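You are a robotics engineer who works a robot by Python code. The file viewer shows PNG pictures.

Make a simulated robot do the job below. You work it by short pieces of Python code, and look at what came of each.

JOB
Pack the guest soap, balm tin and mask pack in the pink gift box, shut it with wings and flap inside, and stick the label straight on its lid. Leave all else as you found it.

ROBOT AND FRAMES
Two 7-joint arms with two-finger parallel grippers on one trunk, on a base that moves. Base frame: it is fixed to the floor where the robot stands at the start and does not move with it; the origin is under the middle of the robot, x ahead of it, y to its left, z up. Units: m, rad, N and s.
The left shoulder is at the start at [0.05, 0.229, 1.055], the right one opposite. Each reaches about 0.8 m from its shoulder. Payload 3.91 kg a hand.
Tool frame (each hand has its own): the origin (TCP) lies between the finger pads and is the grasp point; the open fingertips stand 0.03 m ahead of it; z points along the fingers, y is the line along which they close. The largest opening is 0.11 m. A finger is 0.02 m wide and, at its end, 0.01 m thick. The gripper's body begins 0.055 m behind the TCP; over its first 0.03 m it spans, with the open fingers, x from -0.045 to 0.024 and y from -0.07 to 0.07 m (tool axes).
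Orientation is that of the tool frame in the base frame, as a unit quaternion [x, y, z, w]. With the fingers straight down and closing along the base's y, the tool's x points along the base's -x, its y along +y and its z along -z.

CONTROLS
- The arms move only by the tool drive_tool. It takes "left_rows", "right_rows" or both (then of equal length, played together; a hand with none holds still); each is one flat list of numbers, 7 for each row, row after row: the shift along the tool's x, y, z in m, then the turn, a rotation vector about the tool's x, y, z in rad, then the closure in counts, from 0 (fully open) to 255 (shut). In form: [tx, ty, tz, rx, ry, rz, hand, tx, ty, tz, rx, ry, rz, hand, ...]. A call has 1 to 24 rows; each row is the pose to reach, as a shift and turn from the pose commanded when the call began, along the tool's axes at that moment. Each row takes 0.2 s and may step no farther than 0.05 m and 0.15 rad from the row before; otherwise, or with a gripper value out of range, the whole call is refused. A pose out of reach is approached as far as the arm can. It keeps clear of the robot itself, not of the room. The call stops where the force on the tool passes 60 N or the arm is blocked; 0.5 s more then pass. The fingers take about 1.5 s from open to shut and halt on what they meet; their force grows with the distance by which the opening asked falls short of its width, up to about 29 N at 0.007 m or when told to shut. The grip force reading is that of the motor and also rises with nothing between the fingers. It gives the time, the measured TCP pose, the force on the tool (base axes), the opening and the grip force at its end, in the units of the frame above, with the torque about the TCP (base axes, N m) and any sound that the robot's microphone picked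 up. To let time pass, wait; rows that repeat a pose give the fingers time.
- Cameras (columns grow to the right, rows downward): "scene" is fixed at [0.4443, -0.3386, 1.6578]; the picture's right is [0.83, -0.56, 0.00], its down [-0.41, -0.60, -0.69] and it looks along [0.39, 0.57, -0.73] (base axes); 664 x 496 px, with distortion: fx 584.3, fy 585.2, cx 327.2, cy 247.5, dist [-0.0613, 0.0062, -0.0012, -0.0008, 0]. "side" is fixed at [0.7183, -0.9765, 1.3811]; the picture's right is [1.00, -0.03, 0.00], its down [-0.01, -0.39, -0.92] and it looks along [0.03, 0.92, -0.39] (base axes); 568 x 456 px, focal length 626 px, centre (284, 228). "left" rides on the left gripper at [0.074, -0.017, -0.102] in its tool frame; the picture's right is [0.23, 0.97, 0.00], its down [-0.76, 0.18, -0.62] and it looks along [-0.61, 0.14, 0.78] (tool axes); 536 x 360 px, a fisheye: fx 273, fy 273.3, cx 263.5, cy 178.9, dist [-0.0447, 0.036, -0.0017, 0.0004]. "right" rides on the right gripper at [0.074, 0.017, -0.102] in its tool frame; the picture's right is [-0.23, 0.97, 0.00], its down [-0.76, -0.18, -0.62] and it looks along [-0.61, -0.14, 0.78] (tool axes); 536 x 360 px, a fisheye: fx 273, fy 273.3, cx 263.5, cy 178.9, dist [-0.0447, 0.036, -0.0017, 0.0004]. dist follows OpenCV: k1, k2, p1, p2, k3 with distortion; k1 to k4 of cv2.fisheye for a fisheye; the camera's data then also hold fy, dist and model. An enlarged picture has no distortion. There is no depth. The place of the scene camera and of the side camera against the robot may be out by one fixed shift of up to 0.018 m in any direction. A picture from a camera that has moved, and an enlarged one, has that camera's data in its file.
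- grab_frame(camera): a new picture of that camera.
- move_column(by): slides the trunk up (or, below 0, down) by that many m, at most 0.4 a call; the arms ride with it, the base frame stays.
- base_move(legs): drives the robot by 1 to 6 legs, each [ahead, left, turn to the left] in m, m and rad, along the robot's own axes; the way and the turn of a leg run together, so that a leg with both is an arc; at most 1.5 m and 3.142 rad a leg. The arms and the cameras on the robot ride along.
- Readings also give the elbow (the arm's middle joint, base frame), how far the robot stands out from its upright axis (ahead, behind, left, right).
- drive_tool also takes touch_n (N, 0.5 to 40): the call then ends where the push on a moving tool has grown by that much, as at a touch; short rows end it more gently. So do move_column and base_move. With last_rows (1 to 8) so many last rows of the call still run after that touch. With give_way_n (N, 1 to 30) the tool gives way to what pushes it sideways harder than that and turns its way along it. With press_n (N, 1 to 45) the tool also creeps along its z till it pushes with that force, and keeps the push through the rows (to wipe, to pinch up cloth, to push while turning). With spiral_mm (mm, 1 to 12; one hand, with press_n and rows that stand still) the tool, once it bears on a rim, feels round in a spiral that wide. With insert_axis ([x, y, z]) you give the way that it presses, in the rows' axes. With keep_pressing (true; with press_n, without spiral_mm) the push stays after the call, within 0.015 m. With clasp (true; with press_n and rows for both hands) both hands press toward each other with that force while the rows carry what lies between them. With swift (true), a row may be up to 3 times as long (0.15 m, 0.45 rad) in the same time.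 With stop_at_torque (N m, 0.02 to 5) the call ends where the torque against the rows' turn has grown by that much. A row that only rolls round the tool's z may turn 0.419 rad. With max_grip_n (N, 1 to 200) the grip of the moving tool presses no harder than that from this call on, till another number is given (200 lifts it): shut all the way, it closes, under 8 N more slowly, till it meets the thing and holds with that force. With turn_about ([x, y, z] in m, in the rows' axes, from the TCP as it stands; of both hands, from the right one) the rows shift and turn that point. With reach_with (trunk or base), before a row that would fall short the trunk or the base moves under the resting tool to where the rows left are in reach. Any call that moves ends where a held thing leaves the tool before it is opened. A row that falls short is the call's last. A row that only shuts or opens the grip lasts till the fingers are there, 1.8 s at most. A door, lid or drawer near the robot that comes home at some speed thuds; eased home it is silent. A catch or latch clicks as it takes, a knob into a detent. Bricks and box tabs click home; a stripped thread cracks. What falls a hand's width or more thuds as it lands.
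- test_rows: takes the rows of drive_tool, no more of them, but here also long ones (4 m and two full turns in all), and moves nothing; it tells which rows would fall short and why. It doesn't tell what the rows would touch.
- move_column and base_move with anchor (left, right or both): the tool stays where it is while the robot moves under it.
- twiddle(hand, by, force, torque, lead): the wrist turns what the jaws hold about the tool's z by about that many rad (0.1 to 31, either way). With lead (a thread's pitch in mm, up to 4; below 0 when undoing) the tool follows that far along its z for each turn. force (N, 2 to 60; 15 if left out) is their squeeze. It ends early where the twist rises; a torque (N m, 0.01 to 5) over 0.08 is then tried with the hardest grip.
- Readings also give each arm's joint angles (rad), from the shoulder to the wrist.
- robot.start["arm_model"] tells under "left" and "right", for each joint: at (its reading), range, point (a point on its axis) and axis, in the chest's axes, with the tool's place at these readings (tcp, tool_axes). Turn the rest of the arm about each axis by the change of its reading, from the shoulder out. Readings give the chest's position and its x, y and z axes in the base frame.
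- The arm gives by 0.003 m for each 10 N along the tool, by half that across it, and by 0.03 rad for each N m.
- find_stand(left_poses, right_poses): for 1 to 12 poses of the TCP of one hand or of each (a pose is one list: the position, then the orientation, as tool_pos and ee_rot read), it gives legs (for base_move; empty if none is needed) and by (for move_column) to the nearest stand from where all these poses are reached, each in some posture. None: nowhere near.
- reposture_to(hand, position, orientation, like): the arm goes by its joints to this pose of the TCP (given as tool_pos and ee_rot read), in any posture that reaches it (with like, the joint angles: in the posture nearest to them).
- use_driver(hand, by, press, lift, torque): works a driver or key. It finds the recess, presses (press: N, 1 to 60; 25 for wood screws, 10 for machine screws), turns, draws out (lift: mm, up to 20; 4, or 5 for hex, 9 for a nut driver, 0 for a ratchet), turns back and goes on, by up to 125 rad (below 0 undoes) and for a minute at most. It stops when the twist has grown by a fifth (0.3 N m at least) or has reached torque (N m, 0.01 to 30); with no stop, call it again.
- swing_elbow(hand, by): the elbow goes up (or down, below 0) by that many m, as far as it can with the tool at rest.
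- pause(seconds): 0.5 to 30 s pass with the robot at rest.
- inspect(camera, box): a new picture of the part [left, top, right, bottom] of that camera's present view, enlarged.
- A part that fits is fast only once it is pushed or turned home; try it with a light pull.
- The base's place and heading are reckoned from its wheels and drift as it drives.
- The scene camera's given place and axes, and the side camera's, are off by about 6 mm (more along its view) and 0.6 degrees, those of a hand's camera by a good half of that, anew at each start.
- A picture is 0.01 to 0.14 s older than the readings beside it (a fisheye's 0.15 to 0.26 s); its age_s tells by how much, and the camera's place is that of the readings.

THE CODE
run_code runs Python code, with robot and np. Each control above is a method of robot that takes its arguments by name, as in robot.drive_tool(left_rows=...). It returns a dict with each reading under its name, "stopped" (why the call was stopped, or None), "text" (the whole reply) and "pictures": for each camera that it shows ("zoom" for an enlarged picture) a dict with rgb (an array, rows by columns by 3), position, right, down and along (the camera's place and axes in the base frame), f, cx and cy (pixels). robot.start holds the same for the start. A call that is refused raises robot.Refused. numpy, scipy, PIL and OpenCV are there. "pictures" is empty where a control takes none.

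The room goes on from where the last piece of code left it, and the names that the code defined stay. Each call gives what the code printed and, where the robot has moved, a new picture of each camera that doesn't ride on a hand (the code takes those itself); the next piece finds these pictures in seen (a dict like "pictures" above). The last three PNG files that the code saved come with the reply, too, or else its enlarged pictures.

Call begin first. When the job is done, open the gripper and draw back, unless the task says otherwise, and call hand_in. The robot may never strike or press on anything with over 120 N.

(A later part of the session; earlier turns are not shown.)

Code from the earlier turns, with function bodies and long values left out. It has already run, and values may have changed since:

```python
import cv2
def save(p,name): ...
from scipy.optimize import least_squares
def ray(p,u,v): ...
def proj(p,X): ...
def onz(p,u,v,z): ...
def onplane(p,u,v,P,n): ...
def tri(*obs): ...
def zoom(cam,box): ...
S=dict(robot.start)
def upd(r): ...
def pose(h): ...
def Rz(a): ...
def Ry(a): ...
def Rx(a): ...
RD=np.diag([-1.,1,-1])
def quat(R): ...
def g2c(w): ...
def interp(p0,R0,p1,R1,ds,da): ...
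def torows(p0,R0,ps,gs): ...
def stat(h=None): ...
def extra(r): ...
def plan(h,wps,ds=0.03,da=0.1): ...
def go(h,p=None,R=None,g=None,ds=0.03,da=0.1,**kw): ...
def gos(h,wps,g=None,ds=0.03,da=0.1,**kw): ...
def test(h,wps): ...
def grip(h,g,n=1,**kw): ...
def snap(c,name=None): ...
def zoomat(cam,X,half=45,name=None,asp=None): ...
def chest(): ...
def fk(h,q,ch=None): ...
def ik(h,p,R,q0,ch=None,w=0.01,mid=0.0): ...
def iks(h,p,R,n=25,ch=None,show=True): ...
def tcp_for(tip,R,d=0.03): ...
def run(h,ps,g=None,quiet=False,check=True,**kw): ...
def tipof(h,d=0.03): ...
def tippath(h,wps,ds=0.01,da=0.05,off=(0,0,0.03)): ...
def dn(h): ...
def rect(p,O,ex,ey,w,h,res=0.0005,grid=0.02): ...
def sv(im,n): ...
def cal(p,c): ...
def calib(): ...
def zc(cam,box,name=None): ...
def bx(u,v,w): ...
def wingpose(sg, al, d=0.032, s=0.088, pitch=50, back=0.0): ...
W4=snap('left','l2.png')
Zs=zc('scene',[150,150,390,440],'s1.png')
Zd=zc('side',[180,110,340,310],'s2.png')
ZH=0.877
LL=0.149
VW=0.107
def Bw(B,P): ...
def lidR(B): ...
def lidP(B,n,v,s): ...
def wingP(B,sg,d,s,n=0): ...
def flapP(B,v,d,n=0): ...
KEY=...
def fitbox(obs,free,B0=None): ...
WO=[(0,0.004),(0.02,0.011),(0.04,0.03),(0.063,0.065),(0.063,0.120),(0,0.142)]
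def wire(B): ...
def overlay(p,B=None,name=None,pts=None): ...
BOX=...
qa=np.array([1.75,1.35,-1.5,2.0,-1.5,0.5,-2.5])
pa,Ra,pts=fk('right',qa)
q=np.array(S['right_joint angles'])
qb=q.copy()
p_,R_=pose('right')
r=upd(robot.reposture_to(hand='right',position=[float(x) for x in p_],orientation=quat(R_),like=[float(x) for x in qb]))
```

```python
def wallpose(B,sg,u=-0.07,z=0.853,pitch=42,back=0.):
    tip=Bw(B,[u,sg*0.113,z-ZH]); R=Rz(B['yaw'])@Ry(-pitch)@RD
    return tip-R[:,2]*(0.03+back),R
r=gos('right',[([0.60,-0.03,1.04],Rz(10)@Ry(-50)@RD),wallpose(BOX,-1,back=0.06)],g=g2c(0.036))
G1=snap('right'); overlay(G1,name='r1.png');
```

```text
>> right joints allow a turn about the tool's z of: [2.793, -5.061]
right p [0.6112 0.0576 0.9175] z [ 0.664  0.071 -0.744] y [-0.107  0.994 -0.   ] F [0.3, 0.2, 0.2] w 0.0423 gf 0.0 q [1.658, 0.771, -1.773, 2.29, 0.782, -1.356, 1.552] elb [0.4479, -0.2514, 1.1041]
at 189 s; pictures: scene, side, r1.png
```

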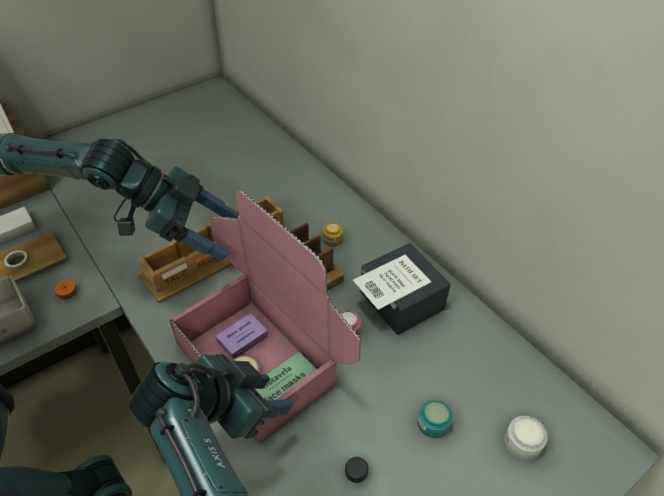

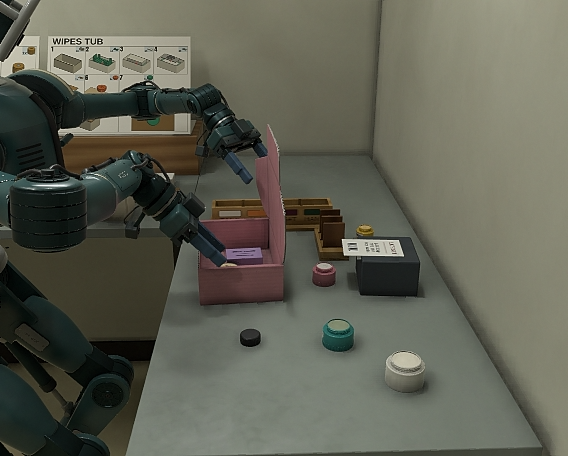

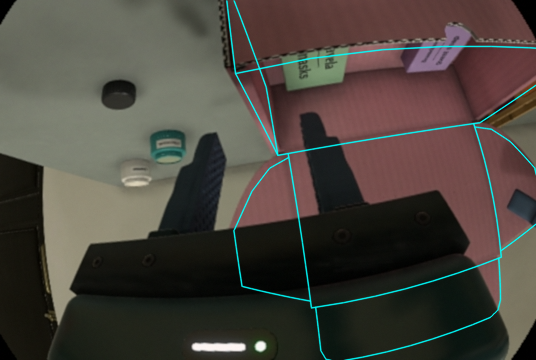

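```python
r=go('right',*wallpose(BOX,-1),ds=0.008,touch_n=3)
grip('right',255,2,max_grip_n=18)
def wingpose(B,sg,al,d=0.034,s=0.088,pitch=50,back=0.0):
    w=Rz(sg*al)@np.array([0,sg,0.])
    tip=Bw(B,lidR(B)@(np.array([0,sg*VW,s])+d*w))
    R=Rz(B['yaw'])@lidR(B)@Rz(-sg*(90-al))@Ry(-pitch)@RD
    return tip-R[:,2]*(0.03+back),R
r=gos('left',[wingpose(BOX,1,20)],ds=0.005,da=0.05)
W5=snap('left'); overlay(W5,name='l1.png')
Zs=zc('scene',[150,150,390,440]); overlay(Zs,name='s1.png')
Zd=zc('side',[180,110,340,310]); overlay(Zd,name='s2.png')
test('left',[wingpose(BOX,1,a_) for a_ in range(20,131,5)]);
```

```text
>> right joints allow a turn about the tool's z of: [2.793, -5.061]
right p [0.6507 0.0605 0.878 ] z [ 0.667  0.07  -0.742] y [-0.108  0.994 -0.003] F [0.7, 0.6, 0.5] w 0.0358 gf 0.2 q [1.562, 0.724, -1.806, 2.122, 0.686, -1.248, 1.508] elb [0.4602, -0.2406, 1.0809]
   >> right joints allow a turn about the tool's z of: [2.793, -5.061]
right p [0.6507 0.0606 0.8779] z [ 0.667  0.069 -0.742] y [-0.106  0.994 -0.002] F [-0.8, 0.3, -0.3] w 0.0092 gf 18.7 q [1.56, 0.724, -1.805, 2.122, 0.686, -1.248, 1.51] elb [0.4602, -0.2406, 1.0809]
   >> left joints allow a turn about the tool's z of: [2.443, -3.491]
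left p [0.6903 0.3398 0.9849] z [ 0.351 -0.685 -0.639] y [0.901 0.432 0.032] F [0.1, 0.9, -0.7] w 0.0793 gf 0.0 q [1.314, 0.983, -1.182, 1.778, 1.789, -0.946, -0.457] elb [0.3959, 0.6564, 1.0468]
every row is in reach
at 196 s; pictures: scene, side, l1.png, s1.png, s2.png
```

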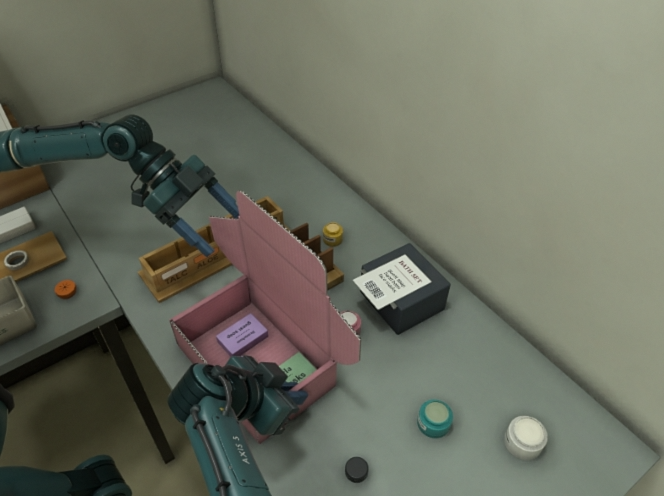

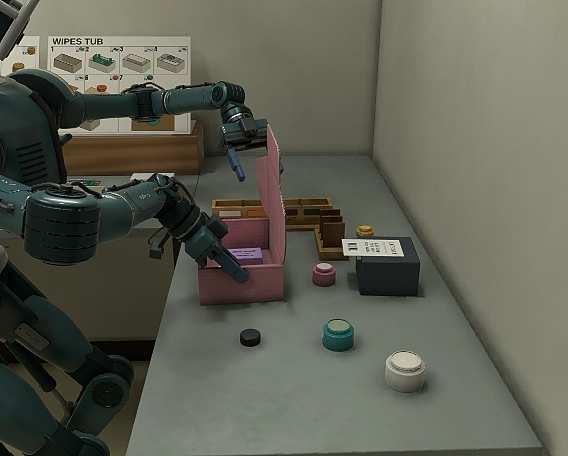

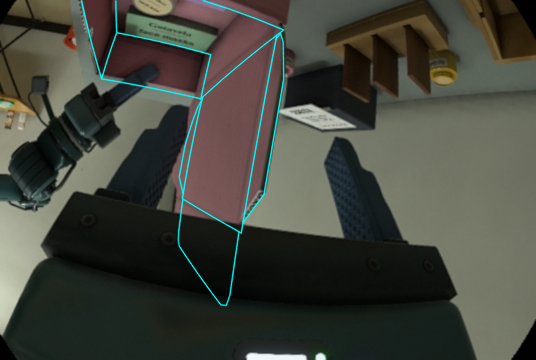

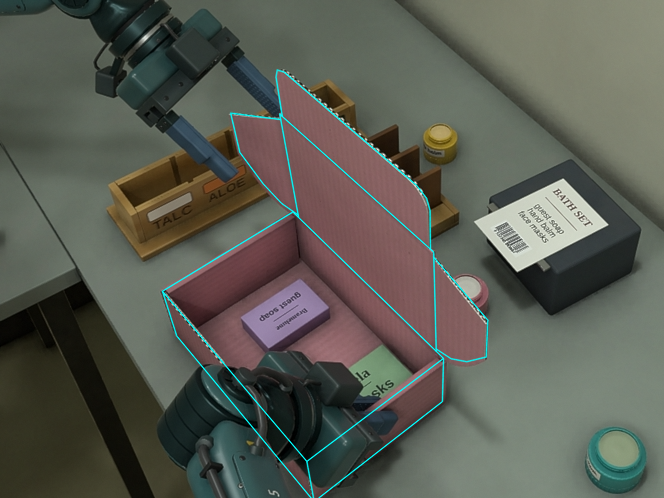

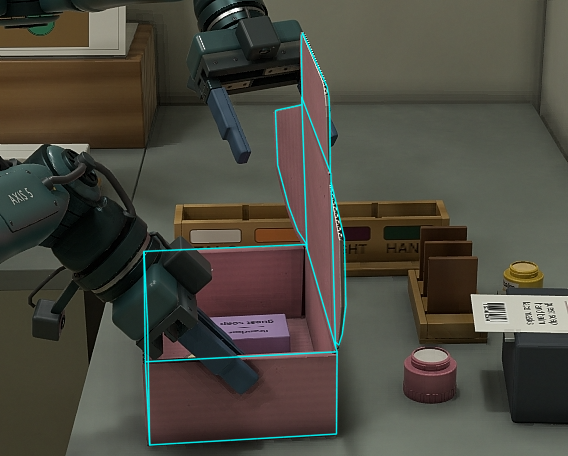

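```python
grip('left',g2c(0.0055),2,max_grip_n=15)
r=run('left',[wingpose(BOX,1,a_) for a_ in np.arange(23,96,4)])
print(S['left_moment'],S['right_moment'],S['right_ft_force'])
B=dict(BOX,aL=92)
W5=snap('left'); overlay(W5,B,name='l1.png')
Zs=zc('scene',[150,150,390,440]); overlay(Zs,B,name='s1.png')
Zd=zc('side',[140,80,340,310]); overlay(Zd,B,name='s2.png');
```

```text
>> left joints allow a turn about the tool's z of: [2.443, -3.491]
left p [0.6902 0.34   0.9848] z [ 0.356 -0.683 -0.638] y [0.898 0.439 0.032] F [-0.1, 0.3, 0.5] w 0.008 gf 0.1 q [1.314, 0.984, -1.183, 1.782, 1.782, -0.942, -0.445] elb [0.3917, 0.6582, 1.0513]
   >> left joints allow a turn about the tool's z of: [5.236, -2.618]
left p [0.6587 0.2786 0.9807] z [ 0.769  0.15  -0.622] y [-0.193  0.981 -0.003] F [0.6, 2.2, 0.5] w 0.0061 gf 0.9 q [1.368, 0.513, -1.34, 2.1, 0.557, -1.831, 1.524] elb [0.4869, 0.5453, 1.0401]
[0.0, -0.04, -0.02] [-0.01, 0.01, 0.09] [-1.4, -2.1, 0.5]
at 204 s; pictures: scene, side, l1.png, s1.png, s2.png
```

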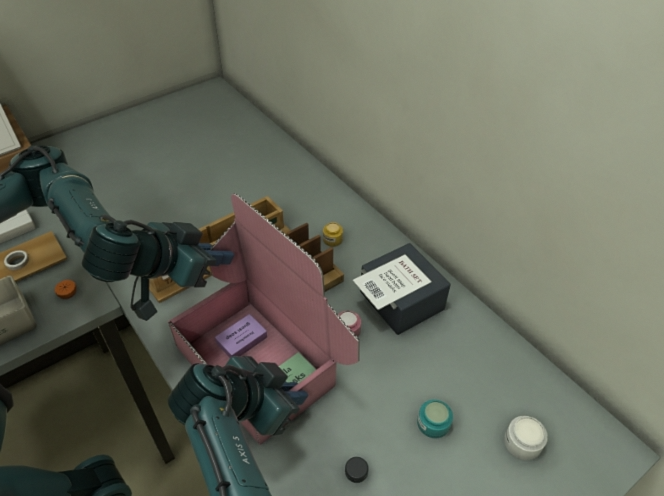

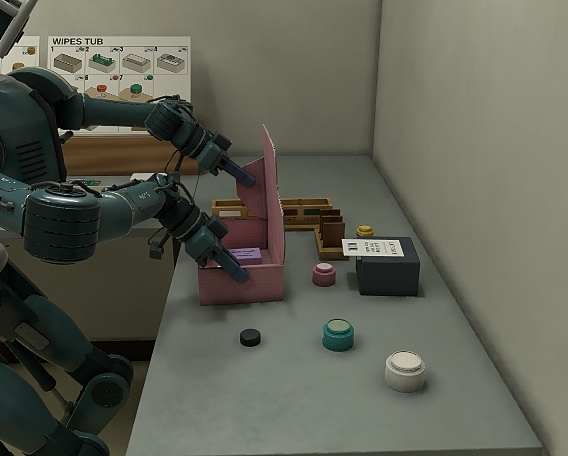

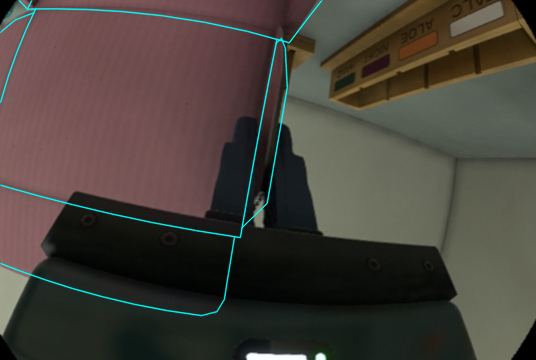

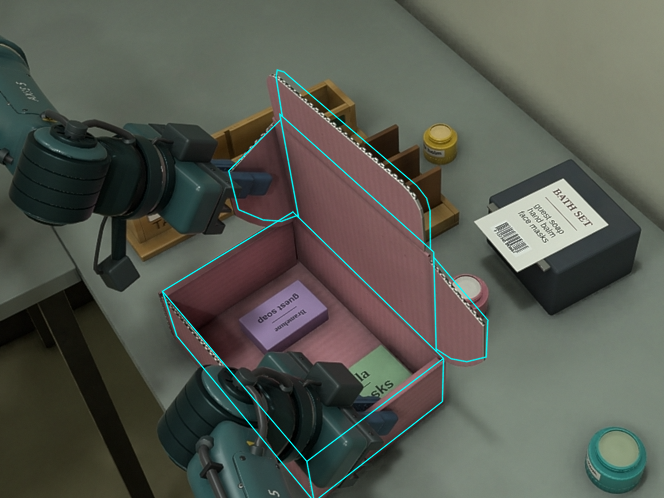

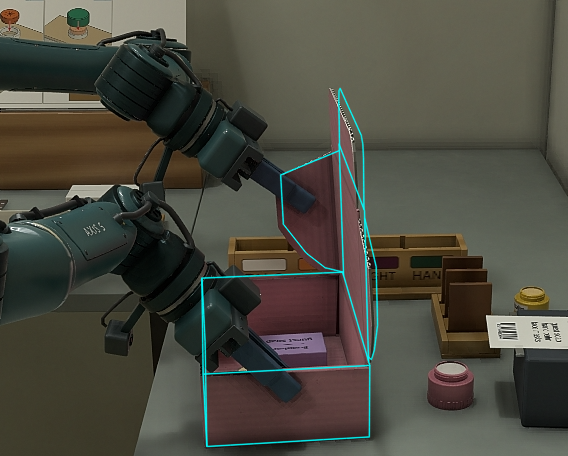

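```python
BOX.update(yaw=6.6,phi=2.6,x=0.727)
r=run('left',[wingpose(BOX,1,a_) for a_ in np.arange(98,131,4)],touch_n=6)
print(S['left_moment'],S['right_moment'],S['right_ft_force'])
r=upd(robot.pause(seconds=2))
B=dict(BOX,aL=127)
W5=snap('left'); overlay(W5,B,name='l1.png')
Zs=zc('scene',[150,150,390,440]); overlay(Zs,B,name='s1.png')
Zd=zc('side',[140,80,340,310]); overlay(Zd,B,name='s2.png');
```

```text
>> left joints allow a turn about the tool's z of: [5.236, -0.698]
left p [0.6691 0.2477 0.984 ] z [ 0.562  0.555 -0.613] y [-0.72   0.693 -0.032] F [-0.6, 0.2, 0.3] w 0.0052 gf 2.0 q [1.71, 0.152, -1.703, 1.662, 0.967, -2.016, 2.183] elb [0.5176, 0.4361, 1.1327]
[0.02, 0.01, -0.04] [0.01, 0.04, 0.05] [0.3, -0.6, -0.4]
at 208 s; pictures: scene, side, l1.png, s1.png, s2.png
```

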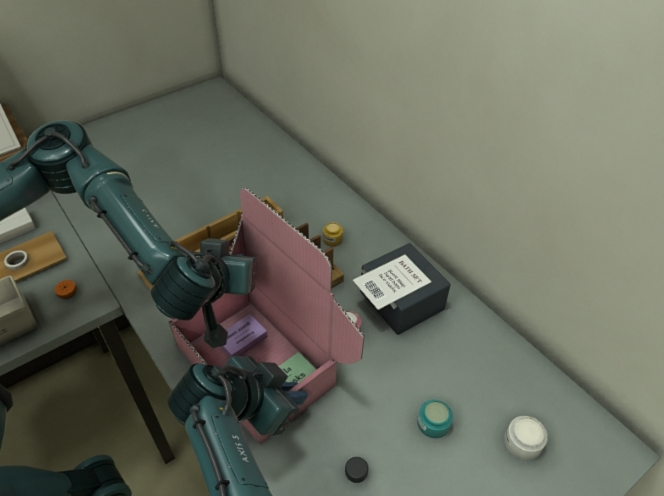

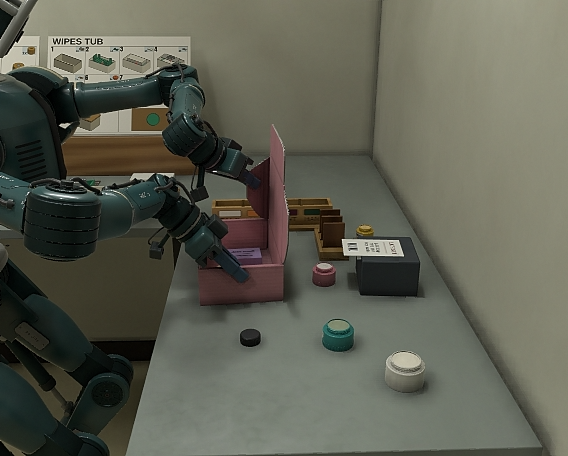

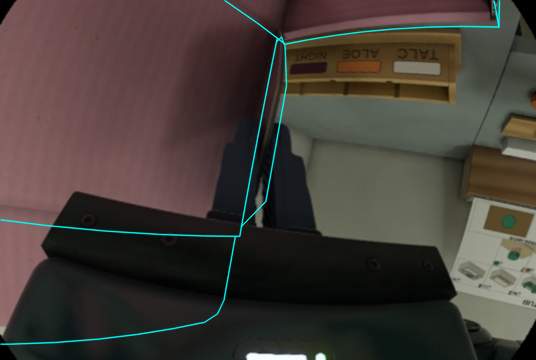

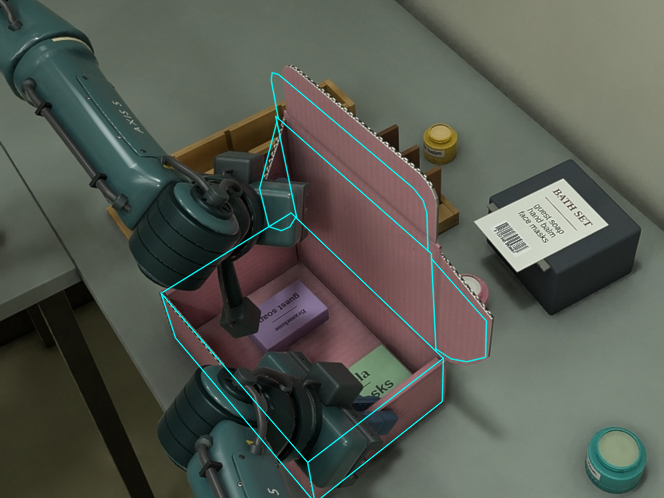

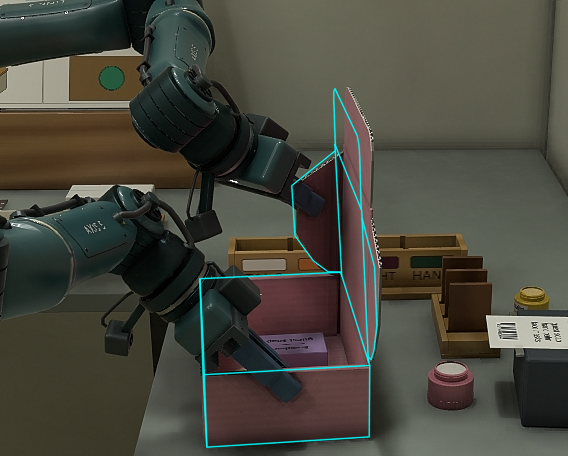

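```python
BOX.update(phi=1.5)
r=run('left',[wingpose(BOX,1,a_) for a_ in np.arange(126,104,-4)])
print(S['left_moment'])
grip('left',g2c(0.036),2)
r=gos('left',[wingpose(BOX,1,102,back=0.07)],ds=0.01)
r=upd(robot.pause(seconds=2))
B=dict(BOX,aL=100)
W5=snap('left'); overlay(W5,B,name='l1.png')
Zs=zc('scene',[150,150,390,440]); overlay(Zs,B,name='s1.png')
Zd=zc('side',[140,80,340,310]); overlay(Zd,B,name='s2.png');
```

```text
>> left joints allow a turn about the tool's z of: [5.236, -1.222]
left p [0.6609 0.2663 0.9817] z [ 0.718  0.301 -0.628] y [-0.389  0.921 -0.004] F [-0.3, 1.1, 0.6] w 0.005 gf 0.2 q [1.876, 0.358, -1.843, 1.972, 0.962, -1.688, 2.011] elb [0.4965, 0.5016, 1.1718]
[0.01, 0.0, 0.02]
   >> left joints allow a turn about the tool's z of: [5.236, -1.222]
left p [0.6609 0.2661 0.9817] z [ 0.718  0.301 -0.628] y [-0.389  0.921 -0.004] F [0.0, -0.1, 0.5] w 0.0358 gf 0.1 q [1.876, 0.358, -1.841, 1.972, 0.96, -1.688, 2.009] elb [0.4965, 0.5016, 1.1718]
   >> left joints allow a turn about the tool's z of: [5.236, -1.047]
left p [0.6056 0.2545 1.0272] z [ 0.743  0.244 -0.623] y [-0.321  0.947 -0.012] F [-0.3, 0.0, -0.7] w 0.0358 gf 0.1 q [1.986, 0.363, -1.751, 2.145, 1.091, -1.77, 2.054] elb [0.4867, 0.5016, 1.2076]
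at 215 s; pictures: scene, side, l1.png, s1.png, s2.png
```

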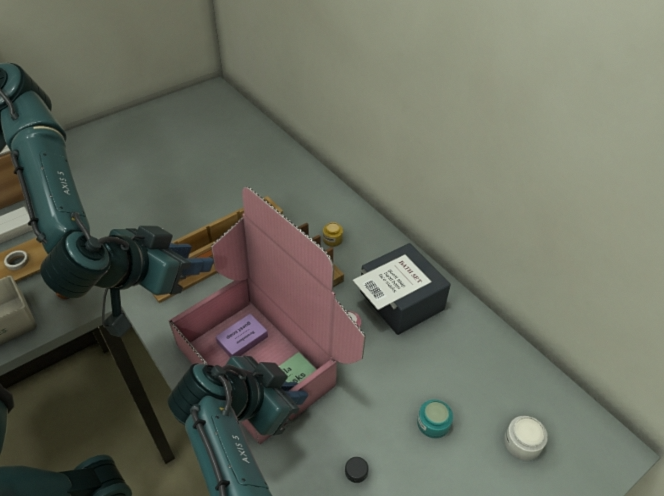

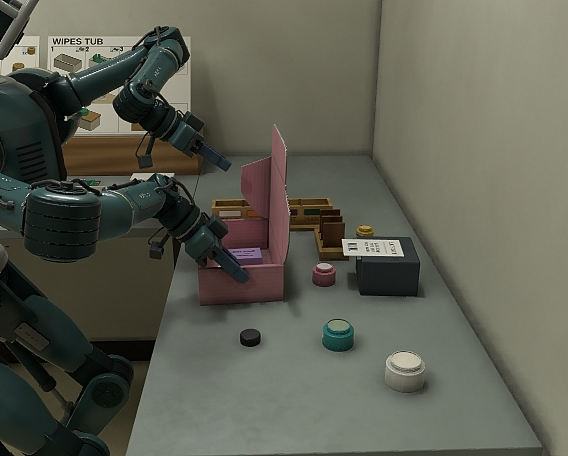

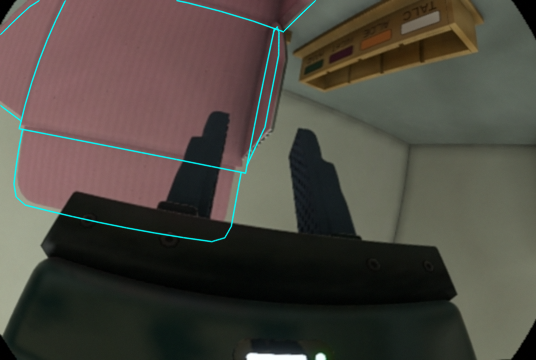

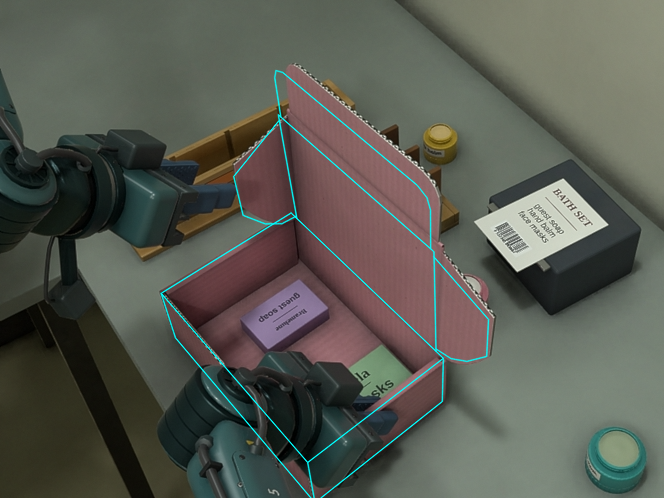

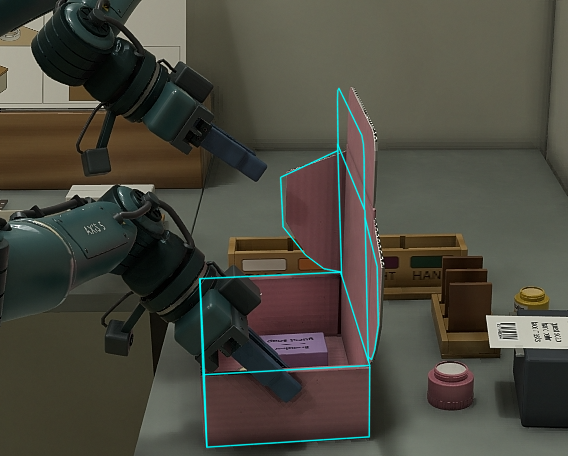

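```python
Wz=zoomat('left',wingP(B,1,0.03,0.07),75,'l1.png')
BOX=fitbox([(Zs,'FLt',160,293),(Zs,'BRt',445,361),(Zs,'BRb',445,403),(Zs,'Ltip',234,164),(Zs,'Rtip',495,316),(Zs,'Rroot',441,242),(Zs,'fL',292,64),
 (Zd,'FRt',203,376),(Zd,'FRb',206,447),(Zd,'BRb',368,438),(Zd,'FLt',201,280),(Zd,'Ltip',286,173),(Zd,'fL',351,88),(W5,'Ltip',273,131),(W5,'Lroot',246,167)],['x','y','yaw','phi','aL','aR','be'],B)
r=upd(robot.pause(seconds=20))
Wz2=zoomat('left',wingP(B,1,0.03,0.07),75); overlay(Wz2,name='l2.png');
```

```text
{'x': 0.7275, 'y': 0.1821, 'yaw': 6.555, 'phi': -1.5539, 'aL': 91.7189, 'aR': -1.0113, 'be': -2.3433} res mm [[1.6, 0.1], [-1.0, -2.4], [-2.2, -1.4], [-0.8, 1.4], [-0.3, -0.4], [0.7, 3.8], [0.1, 0.1], [-0.1, -1.2], [0.6, 0.2], [1.1, -1.0], [-1.3, -1.7], [-0.9, -1.8], [-0.1, -0.3], [-1.1, 2.9], [-4.2, 4.7]]
at 235 s; pictures: scene, side, l1.png, l2.png
```

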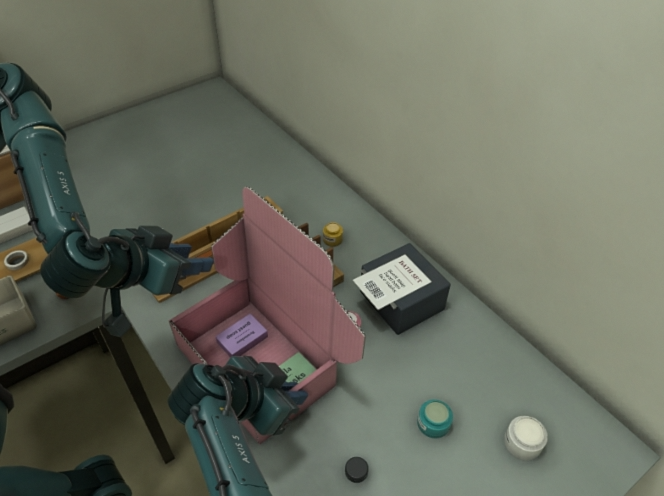

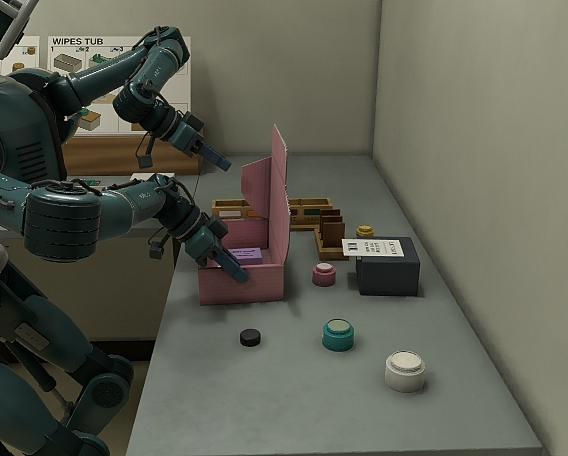

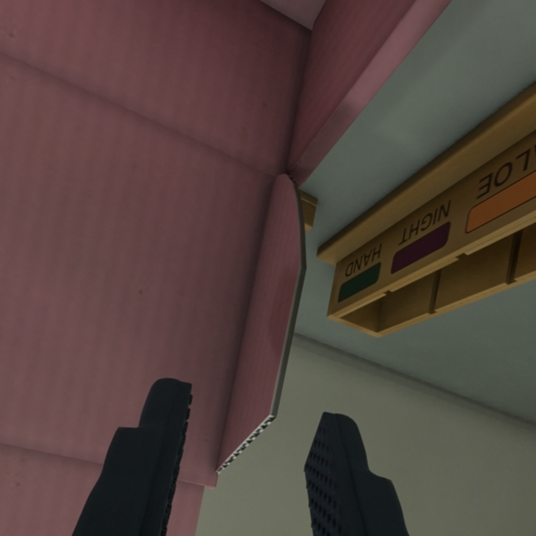

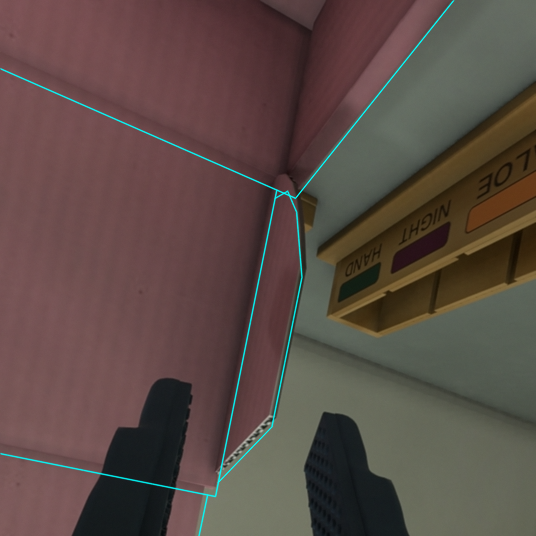

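```python
def carry(h,B0,B1):
    p,R=pose(h); D=Rz(B1['yaw']-B0['yaw']); o0=np.array([B0['x'],B0['y'],0]); o1=np.array([B1['x'],B1['y'],0])
    return o1+D@(p-o0),D@R
B1=dict(BOX,x=0.729,y=0.187,yaw=0.5)
go('left',[0.58,0.33,1.04],Rz(5)@Ry(-45)@RD)
r=go('right',*carry('right',BOX,B1),ds=0.003,da=0.015)
BOX=B1
grip('right',g2c(0.036),2)
r=gos('right',[wallpose(BOX,-1,back=0.07)],ds=0.01)
G1=snap('right'); overlay(G1,name='r1.png')
Zs=zc('scene',[150,150,390,440]); overlay(Zs,name='s1.png')
Zd=zc('side',[140,80,340,310]); overlay(Zd,name='s2.png');
```

```text
>> left joints allow a turn about the tool's z of: [4.887, -1.396]
left p [0.5792 0.3277 1.0403] z [ 0.707  0.061 -0.705] y [-0.08   0.997  0.006] F [0.1, 0.4, 0.6] w 0.0358 gf 0.0 q [2.047, 0.791, -1.702, 2.379, 1.169, -1.552, 1.67] elb [0.419, 0.6161, 1.1931]
   >> right joints allow a turn about the tool's z of: [2.618, -5.236]
right p [0.6394 0.0733 0.8761] z [ 0.67   0.004 -0.742] y [-0.001  1.     0.004] F [-0.4, 0.4, -0.5] w 0.0091 gf 18.3 q [1.55, 0.642, -1.801, 2.131, 0.677, -1.379, 1.655] elb [0.4728, -0.2197, 1.0798]
   >> right joints allow a turn about the tool's z of: [2.618, -5.236]
right p [0.6395 0.0736 0.8761] z [ 0.67  -0.005 -0.742] y [0.008 1.    0.001] F [-0.4, 0.1, 0.2] w 0.0361 gf 0.0 q [1.548, 0.639, -1.799, 2.129, 0.677, -1.386, 1.662] elb [0.4739, -0.2185, 1.0815]
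   >> right joints allow a turn about the tool's z of: [2.094, -5.236]
right p [0.5931 0.0723 0.9299] z [ 0.667  0.009 -0.745] y [-0.015  1.    -0.001] F [-0.4, 0.8, -0.1] w 0.0361 gf 0.2 q [1.627, 0.677, -1.728, 2.316, 0.791, -1.522, 1.689] elb [0.4667, -0.2277, 1.108]
at 241 s; pictures: scene, side, r1.png, s1.png, s2.png
```

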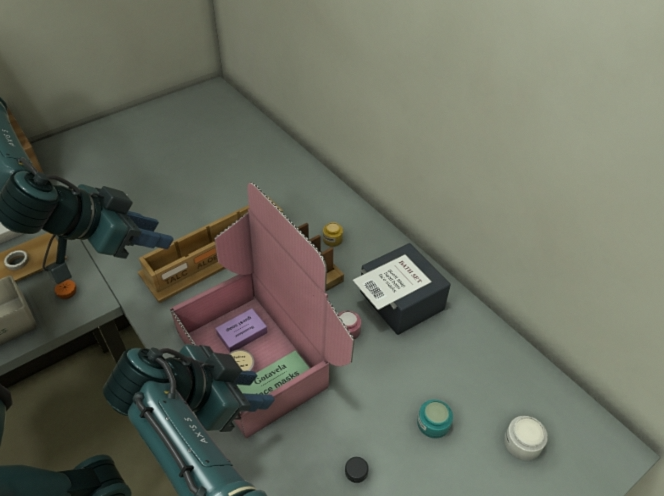

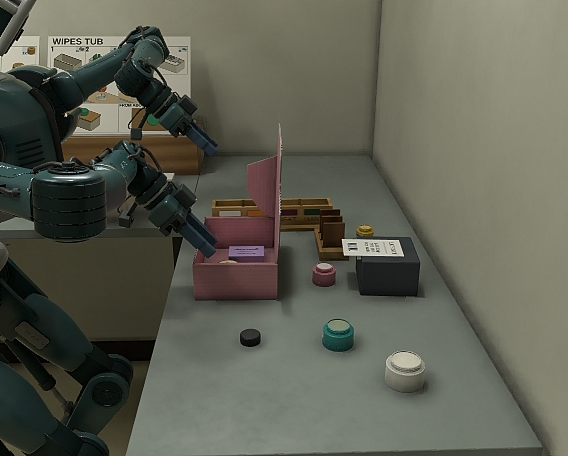

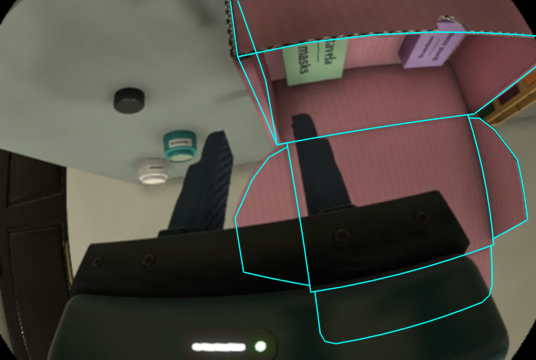

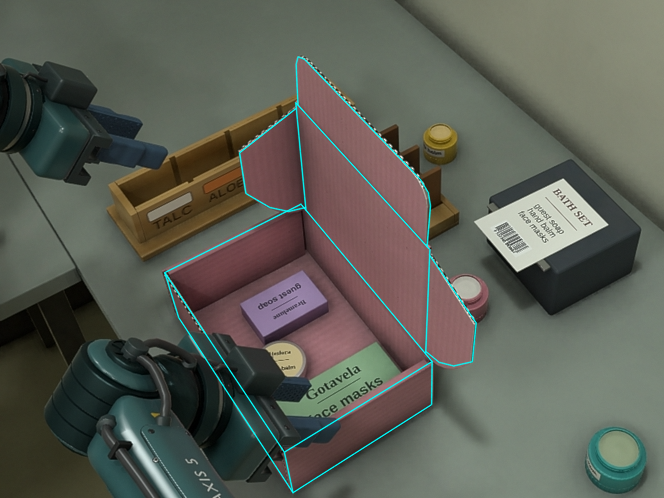

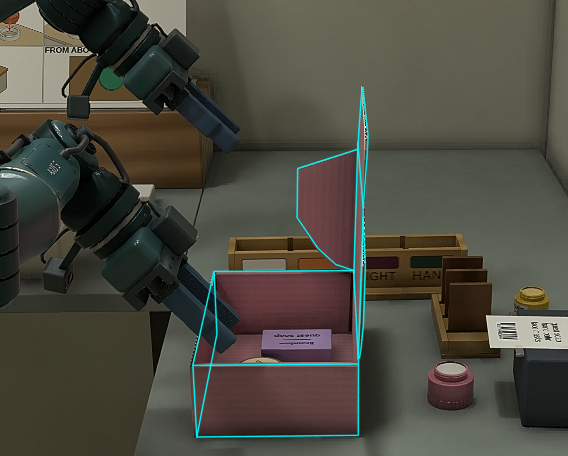

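```python
r=gos('right',[([0.59,0.0,1.02],Rz(15)@Ry(-48)@RD),wingpose(BOX,-1,40,back=0.14),wingpose(BOX,-1,0,back=0.09),wingpose(BOX,-1,0,back=0.045)],g=g2c(0.04),ds=0.025)
r=gos('left',[wallpose(BOX,1,u=-0.075,back=0.07)],g=g2c(0.036),ds=0.02)
G2=snap('left'); overlay(G2,name='l1.png')
G1=snap('right'); overlay(G1,name='r1.png')
Zd=zc('side',[200,100,360,260]); overlay(Zd,name='s2.png');
test('right',[wingpose(BOX,-1,a_) for a_ in range(0,141,10)]);
```

```text
>> right joints allow a turn about the tool's z of: [4.363, -1.92]
right p [ 0.7345 -0.0092  1.012 ] z [-0.027  0.764 -0.644] y [-1.    -0.011  0.029] F [-0.2, 0.0, 0.1] w 0.0401 gf 0.1 q [1.56, 0.744, -1.429, 1.119, 2.327, -1.393, -1.22] elb [0.4538, -0.2456, 1.1006]
   >> left joints allow a turn about the tool's z of: [5.236, -2.618]
left p [0.5865 0.2996 0.9281] z [ 0.667  0.002 -0.745] y [-0.006  1.    -0.002] F [-0.2, 0.0, -0.2] w 0.0358 gf 0.1 q [1.756, 0.686, -1.894, 2.353, 0.794, -1.44, 1.796] elb [0.4617, 0.5882, 1.1413]
every row is in reach
at 248 s; pictures: scene, side, l1.png, r1.png, s2.png
```

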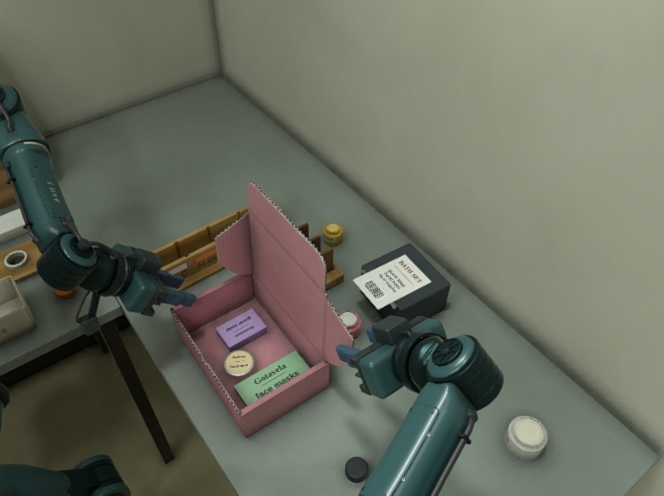

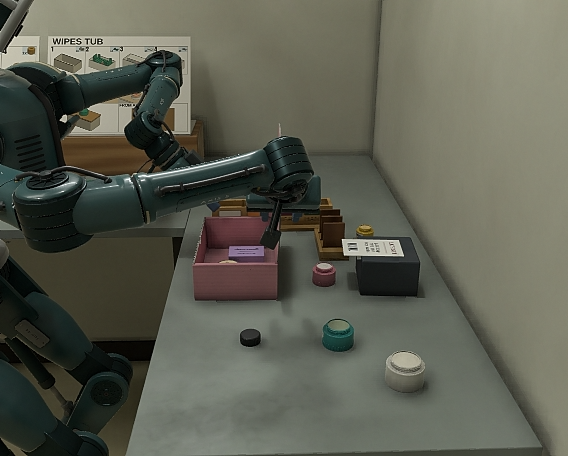

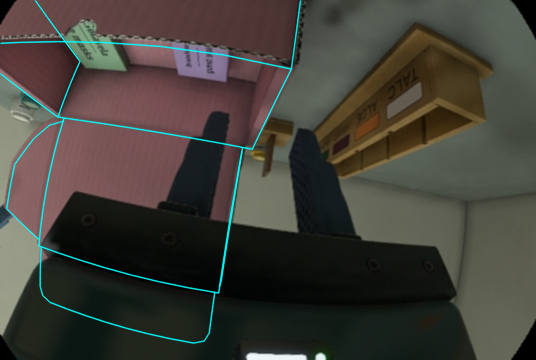

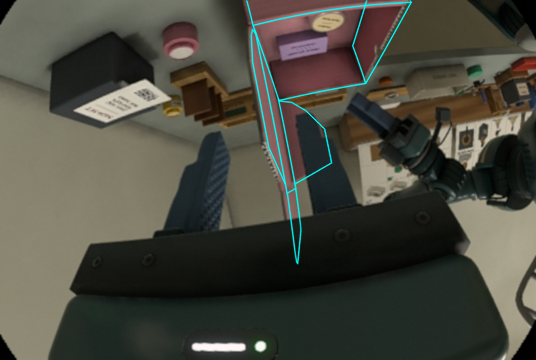

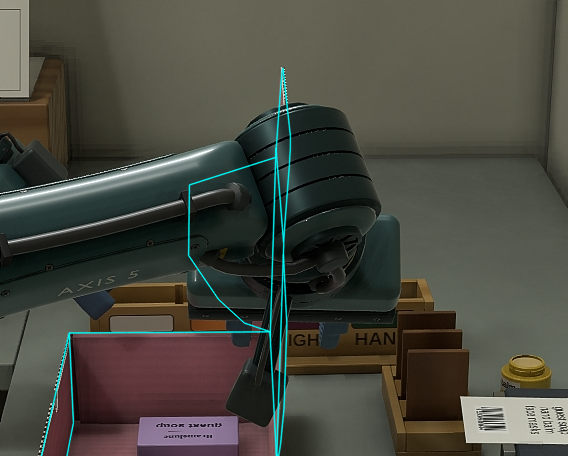

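```python
r=go('left',*wallpose(BOX,1,u=-0.075),ds=0.008,touch_n=3)
grip('left',255,2,max_grip_n=20)
r=gos('right',[wingpose(BOX,-1,0,pitch=54)],ds=0.008)
grip('right',g2c(0.0055),2,max_grip_n=15)
r=run('right',[wingpose(BOX,-1,a_,pitch=54) for a_ in np.arange(4,97,4)])
print(S['left_moment'],S['right_moment'],S['left_ft_force'])
B=dict(BOX,aR=92)
G1=snap('right'); overlay(G1,B,name='r1.png')
Zs=zc('scene',[150,150,390,440]); overlay(Zs,B,name='s1.png')
Zd=zc('side',[140,80,340,310]); overlay(Zd,B,name='s2.png');
```

```text
>> left joints allow a turn about the tool's z of: [5.236, -2.618]
left p [0.6329 0.3012 0.8752] z [ 0.665  0.001 -0.747] y [-0.004  1.    -0.001] F [0.2, 0.3, 0.5] w 0.0358 gf 0.0 q [1.648, 0.653, -1.965, 2.155, 0.661, -1.295, 1.752] elb [0.4688, 0.5822, 1.1173]
   >> left joints allow a turn about the tool's z of: [5.236, -2.618]
left p [0.6335 0.3005 0.8746] z [ 0.667  0.005 -0.745] y [-0.01   1.    -0.002] F [0.3, 0.5, 1.2] w 0.0089 gf 19.1 q [1.644, 0.649, -1.963, 2.154, 0.661, -1.302, 1.761] elb [0.474, 0.5833, 1.1154]
   >> right joints allow a turn about the tool's z of: [4.363, -1.92]
right p [0.7323 0.0202 0.982 ] z [-0.023  0.809 -0.587] y [-1.    -0.009  0.027] F [0.2, 0.8, 0.0] w 0.0401 gf 0.0 q [1.459, 0.726, -1.4, 1.168, 2.346, -1.285, -1.246] elb [0.4606, -0.2414, 1.0791]
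   >> right joints allow a turn about the tool's z of: [4.363, -1.92]
right p [0.7324 0.0202 0.982 ] z [-0.023  0.809 -0.587] y [-1.    -0.009  0.027] F [0.0, 0.5, 0.6] w 0.0053 gf 0.1 q [1.459, 0.726, -1.4, 1.166, 2.346, -1.285, -1.246] elb [0.4606, -0.2414, 1.0791]
   >> right joints allow a turn about the tool's z of: [2.793, -5.236]
right p [0.6755 0.0861 0.9853] z [ 0.792 -0.078 -0.605] y [ 0.096  0.995 -0.004] F [-0.1, -1.7, -0.1] w 0.0054 gf 0.6 q [1.709, 0.557, -1.707, 2.07, 0.721, -1.527, 1.674] elb [0.4834, -0.1945, 1.1333]
[0.07, -0.02, -0.02] [-0.01, 0.01, 0.01] [-0.2, 1.8, -0.7]
at 262 s; pictures: scene, side, r1.png, s1.png, s2.png
```

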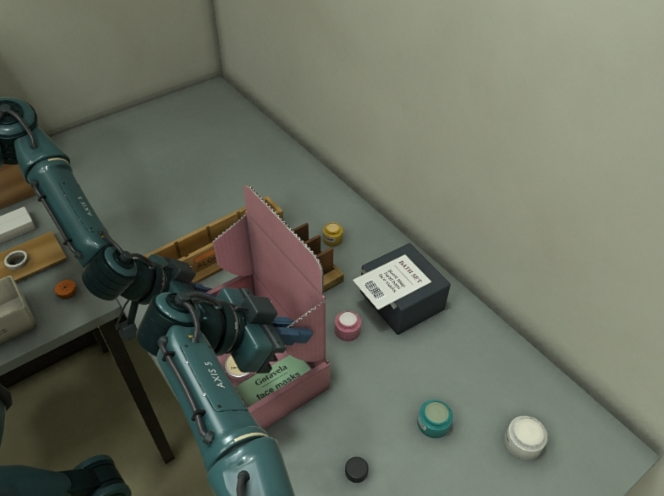

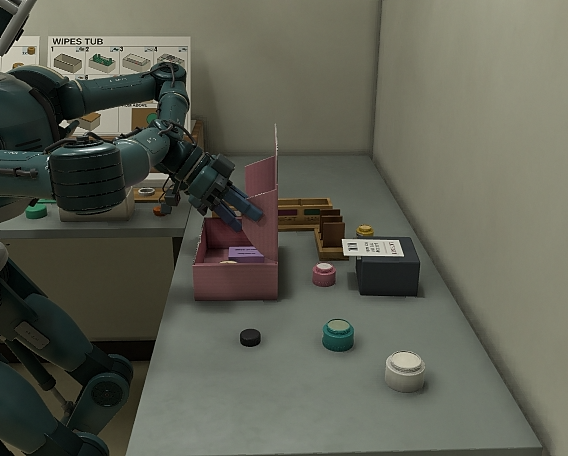

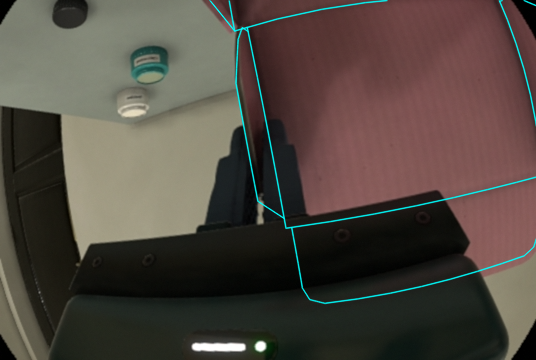

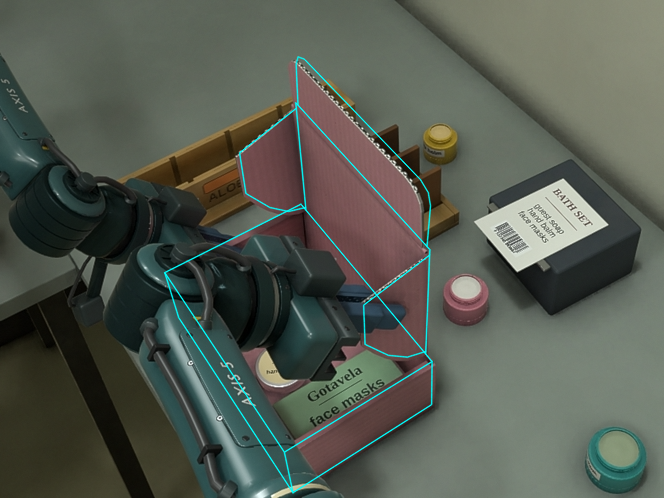

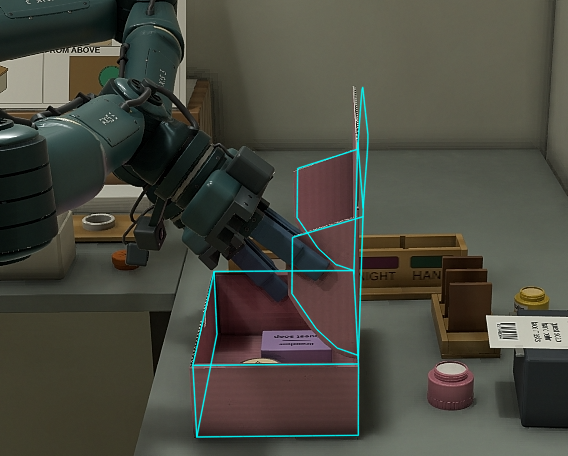

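```python
grip('left',g2c(0.036),2)
r=gos('left',[wallpose(BOX,1,u=-0.075,back=0.07),([0.56,0.42,1.02],Rz(-15)@Ry(-45)@RD)],ds=0.02)
BOX.update(phi=0.3)
r=run('right',[wingpose(BOX,-1,a_,pitch=54,d=0.034+0.004*(a_-98)/40) for a_ in np.arange(98,139,4)],touch_n=6)
print(S['right_moment'])
B=dict(BOX,aR=135)
r=upd(robot.pause(seconds=1))
Zs=zc('scene',[150,150,390,440]); overlay(Zs,B,name='s1.png')
Zd=zc('side',[140,80,340,310]); overlay(Zd,B,name='s2.png');
G1=snap('right'); overlay(G1,B,name='r1.png');
```

```text
>> left joints allow a turn about the tool's z of: [5.236, -2.618]
left p [0.6334 0.3007 0.8745] z [ 0.668  0.005 -0.744] y [-0.01   1.    -0.002] F [0.1, 0.7, -0.1] w 0.0363 gf 0.0 q [1.684, 0.646, -1.986, 2.162, 0.682, -1.292, 1.772] elb [0.4688, 0.5813, 1.119]
   >> left joints allow a turn about the tool's z of: [3.84, -1.92]
left p [0.5593 0.4184 1.0208] z [ 0.687 -0.182 -0.703] y [0.259 0.966 0.003] F [1.5, 1.0, -0.4] w 0.0363 gf 0.0 q [2.051, 1.405, -1.806, 2.508, 1.187, -1.141, 0.955] elb [0.2776, 0.7095, 1.1247]
   >> right joints allow a turn about the tool's z of: [0.873, -5.236]
right p [0.6887 0.1253 0.9811] z [ 0.55  -0.592 -0.589] y [0.736 0.678 0.005] F [0.4, 0.3, 0.1] w 0.0062 gf 1.6 q [1.761, 0.068, -1.796, 1.527, 1.023, -1.958, 2.171] elb [0.5199, -0.0505, 1.1485]
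[-0.01, 0.01, 0.07]
at 269 s; pictures: scene, side, s1.png, s2.png, r1.png
```

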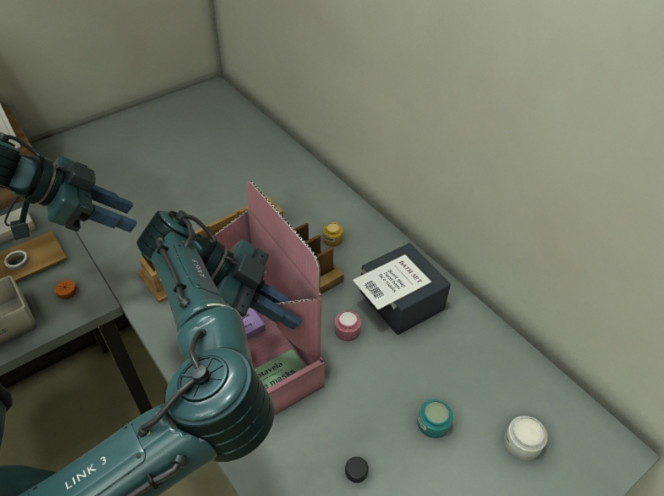

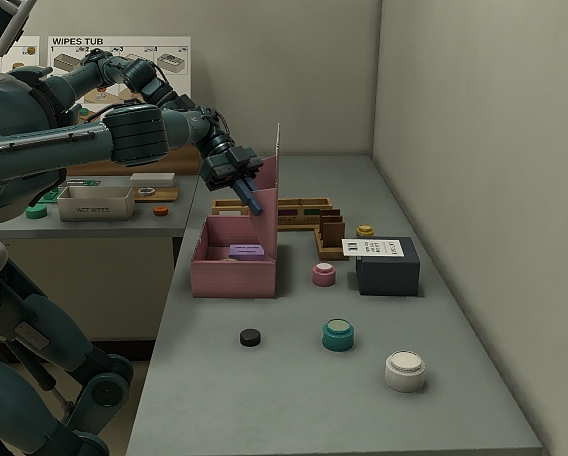

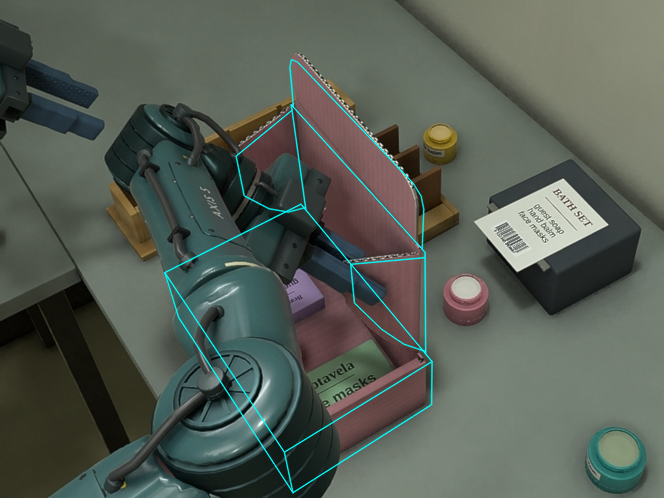

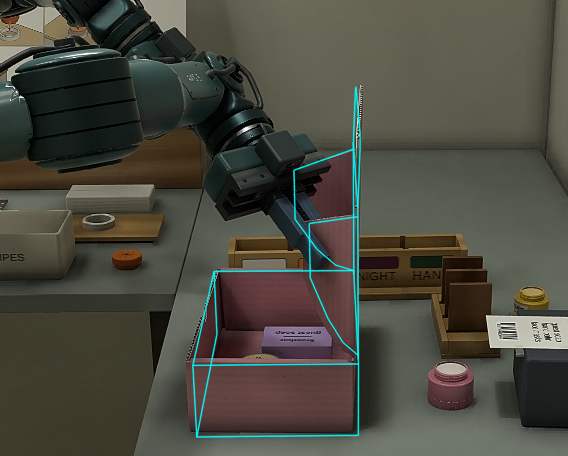

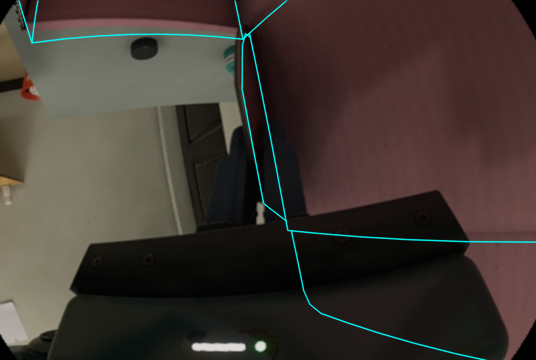

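```python
BOX.update(y=0.191,x=0.727)
r=run('right',[wingpose(BOX,-1,a_,pitch=54,d=0.037) for a_ in np.arange(134,108,-4)])
grip('right',g2c(0.04),2)
r=gos('right',[wingpose(BOX,-1,102,pitch=54,back=0.075)],ds=0.01)
B=dict(BOX,aR=98)
Gz=zoomat('right',wingP(B,-1,0.03,0.07),75); overlay(Gz,B,name='r1.png')
Zs=zc('scene',[150,150,390,440],'s1.png')
Zd=zc('side',[140,80,340,310],'s2.png')
```

```text
>> right joints allow a turn about the tool's z of: [1.396, -5.411]
right p [0.6678 0.1059 0.9828] z [ 0.768 -0.275 -0.579] y [0.338 0.941 0.002] F [0.9, -0.3, -0.7] w 0.0054 gf 1.2 q [1.937, 0.302, -1.953, 1.965, 0.927, -1.606, 2.059] elb [0.4966, -0.123, 1.1968]
   >> right joints allow a turn about the tool's z of: [1.396, -5.411]
right p [0.6679 0.1059 0.9829] z [ 0.767 -0.277 -0.579] y [0.339 0.941 0.   ] F [0.0, 0.3, 0.2] w 0.0404 gf 0.2 q [1.937, 0.302, -1.951, 1.965, 0.927, -1.606, 2.059] elb [0.4966, -0.123, 1.1968]
   >> right joints allow a turn about the tool's z of: [1.222, -5.411]
right p [0.6113 0.1073 1.0272] z [ 0.795 -0.159 -0.586] y [0.198 0.98  0.003] F [-0.2, -0.8, 0.1] w 0.0404 gf 0.1 q [2.053, 0.389, -1.859, 2.204, 1.011, -1.628, 2.025] elb [0.4778, -0.1502, 1.2266]
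at 274 s; pictures: scene, side, r1.png, s1.png, s2.png
```

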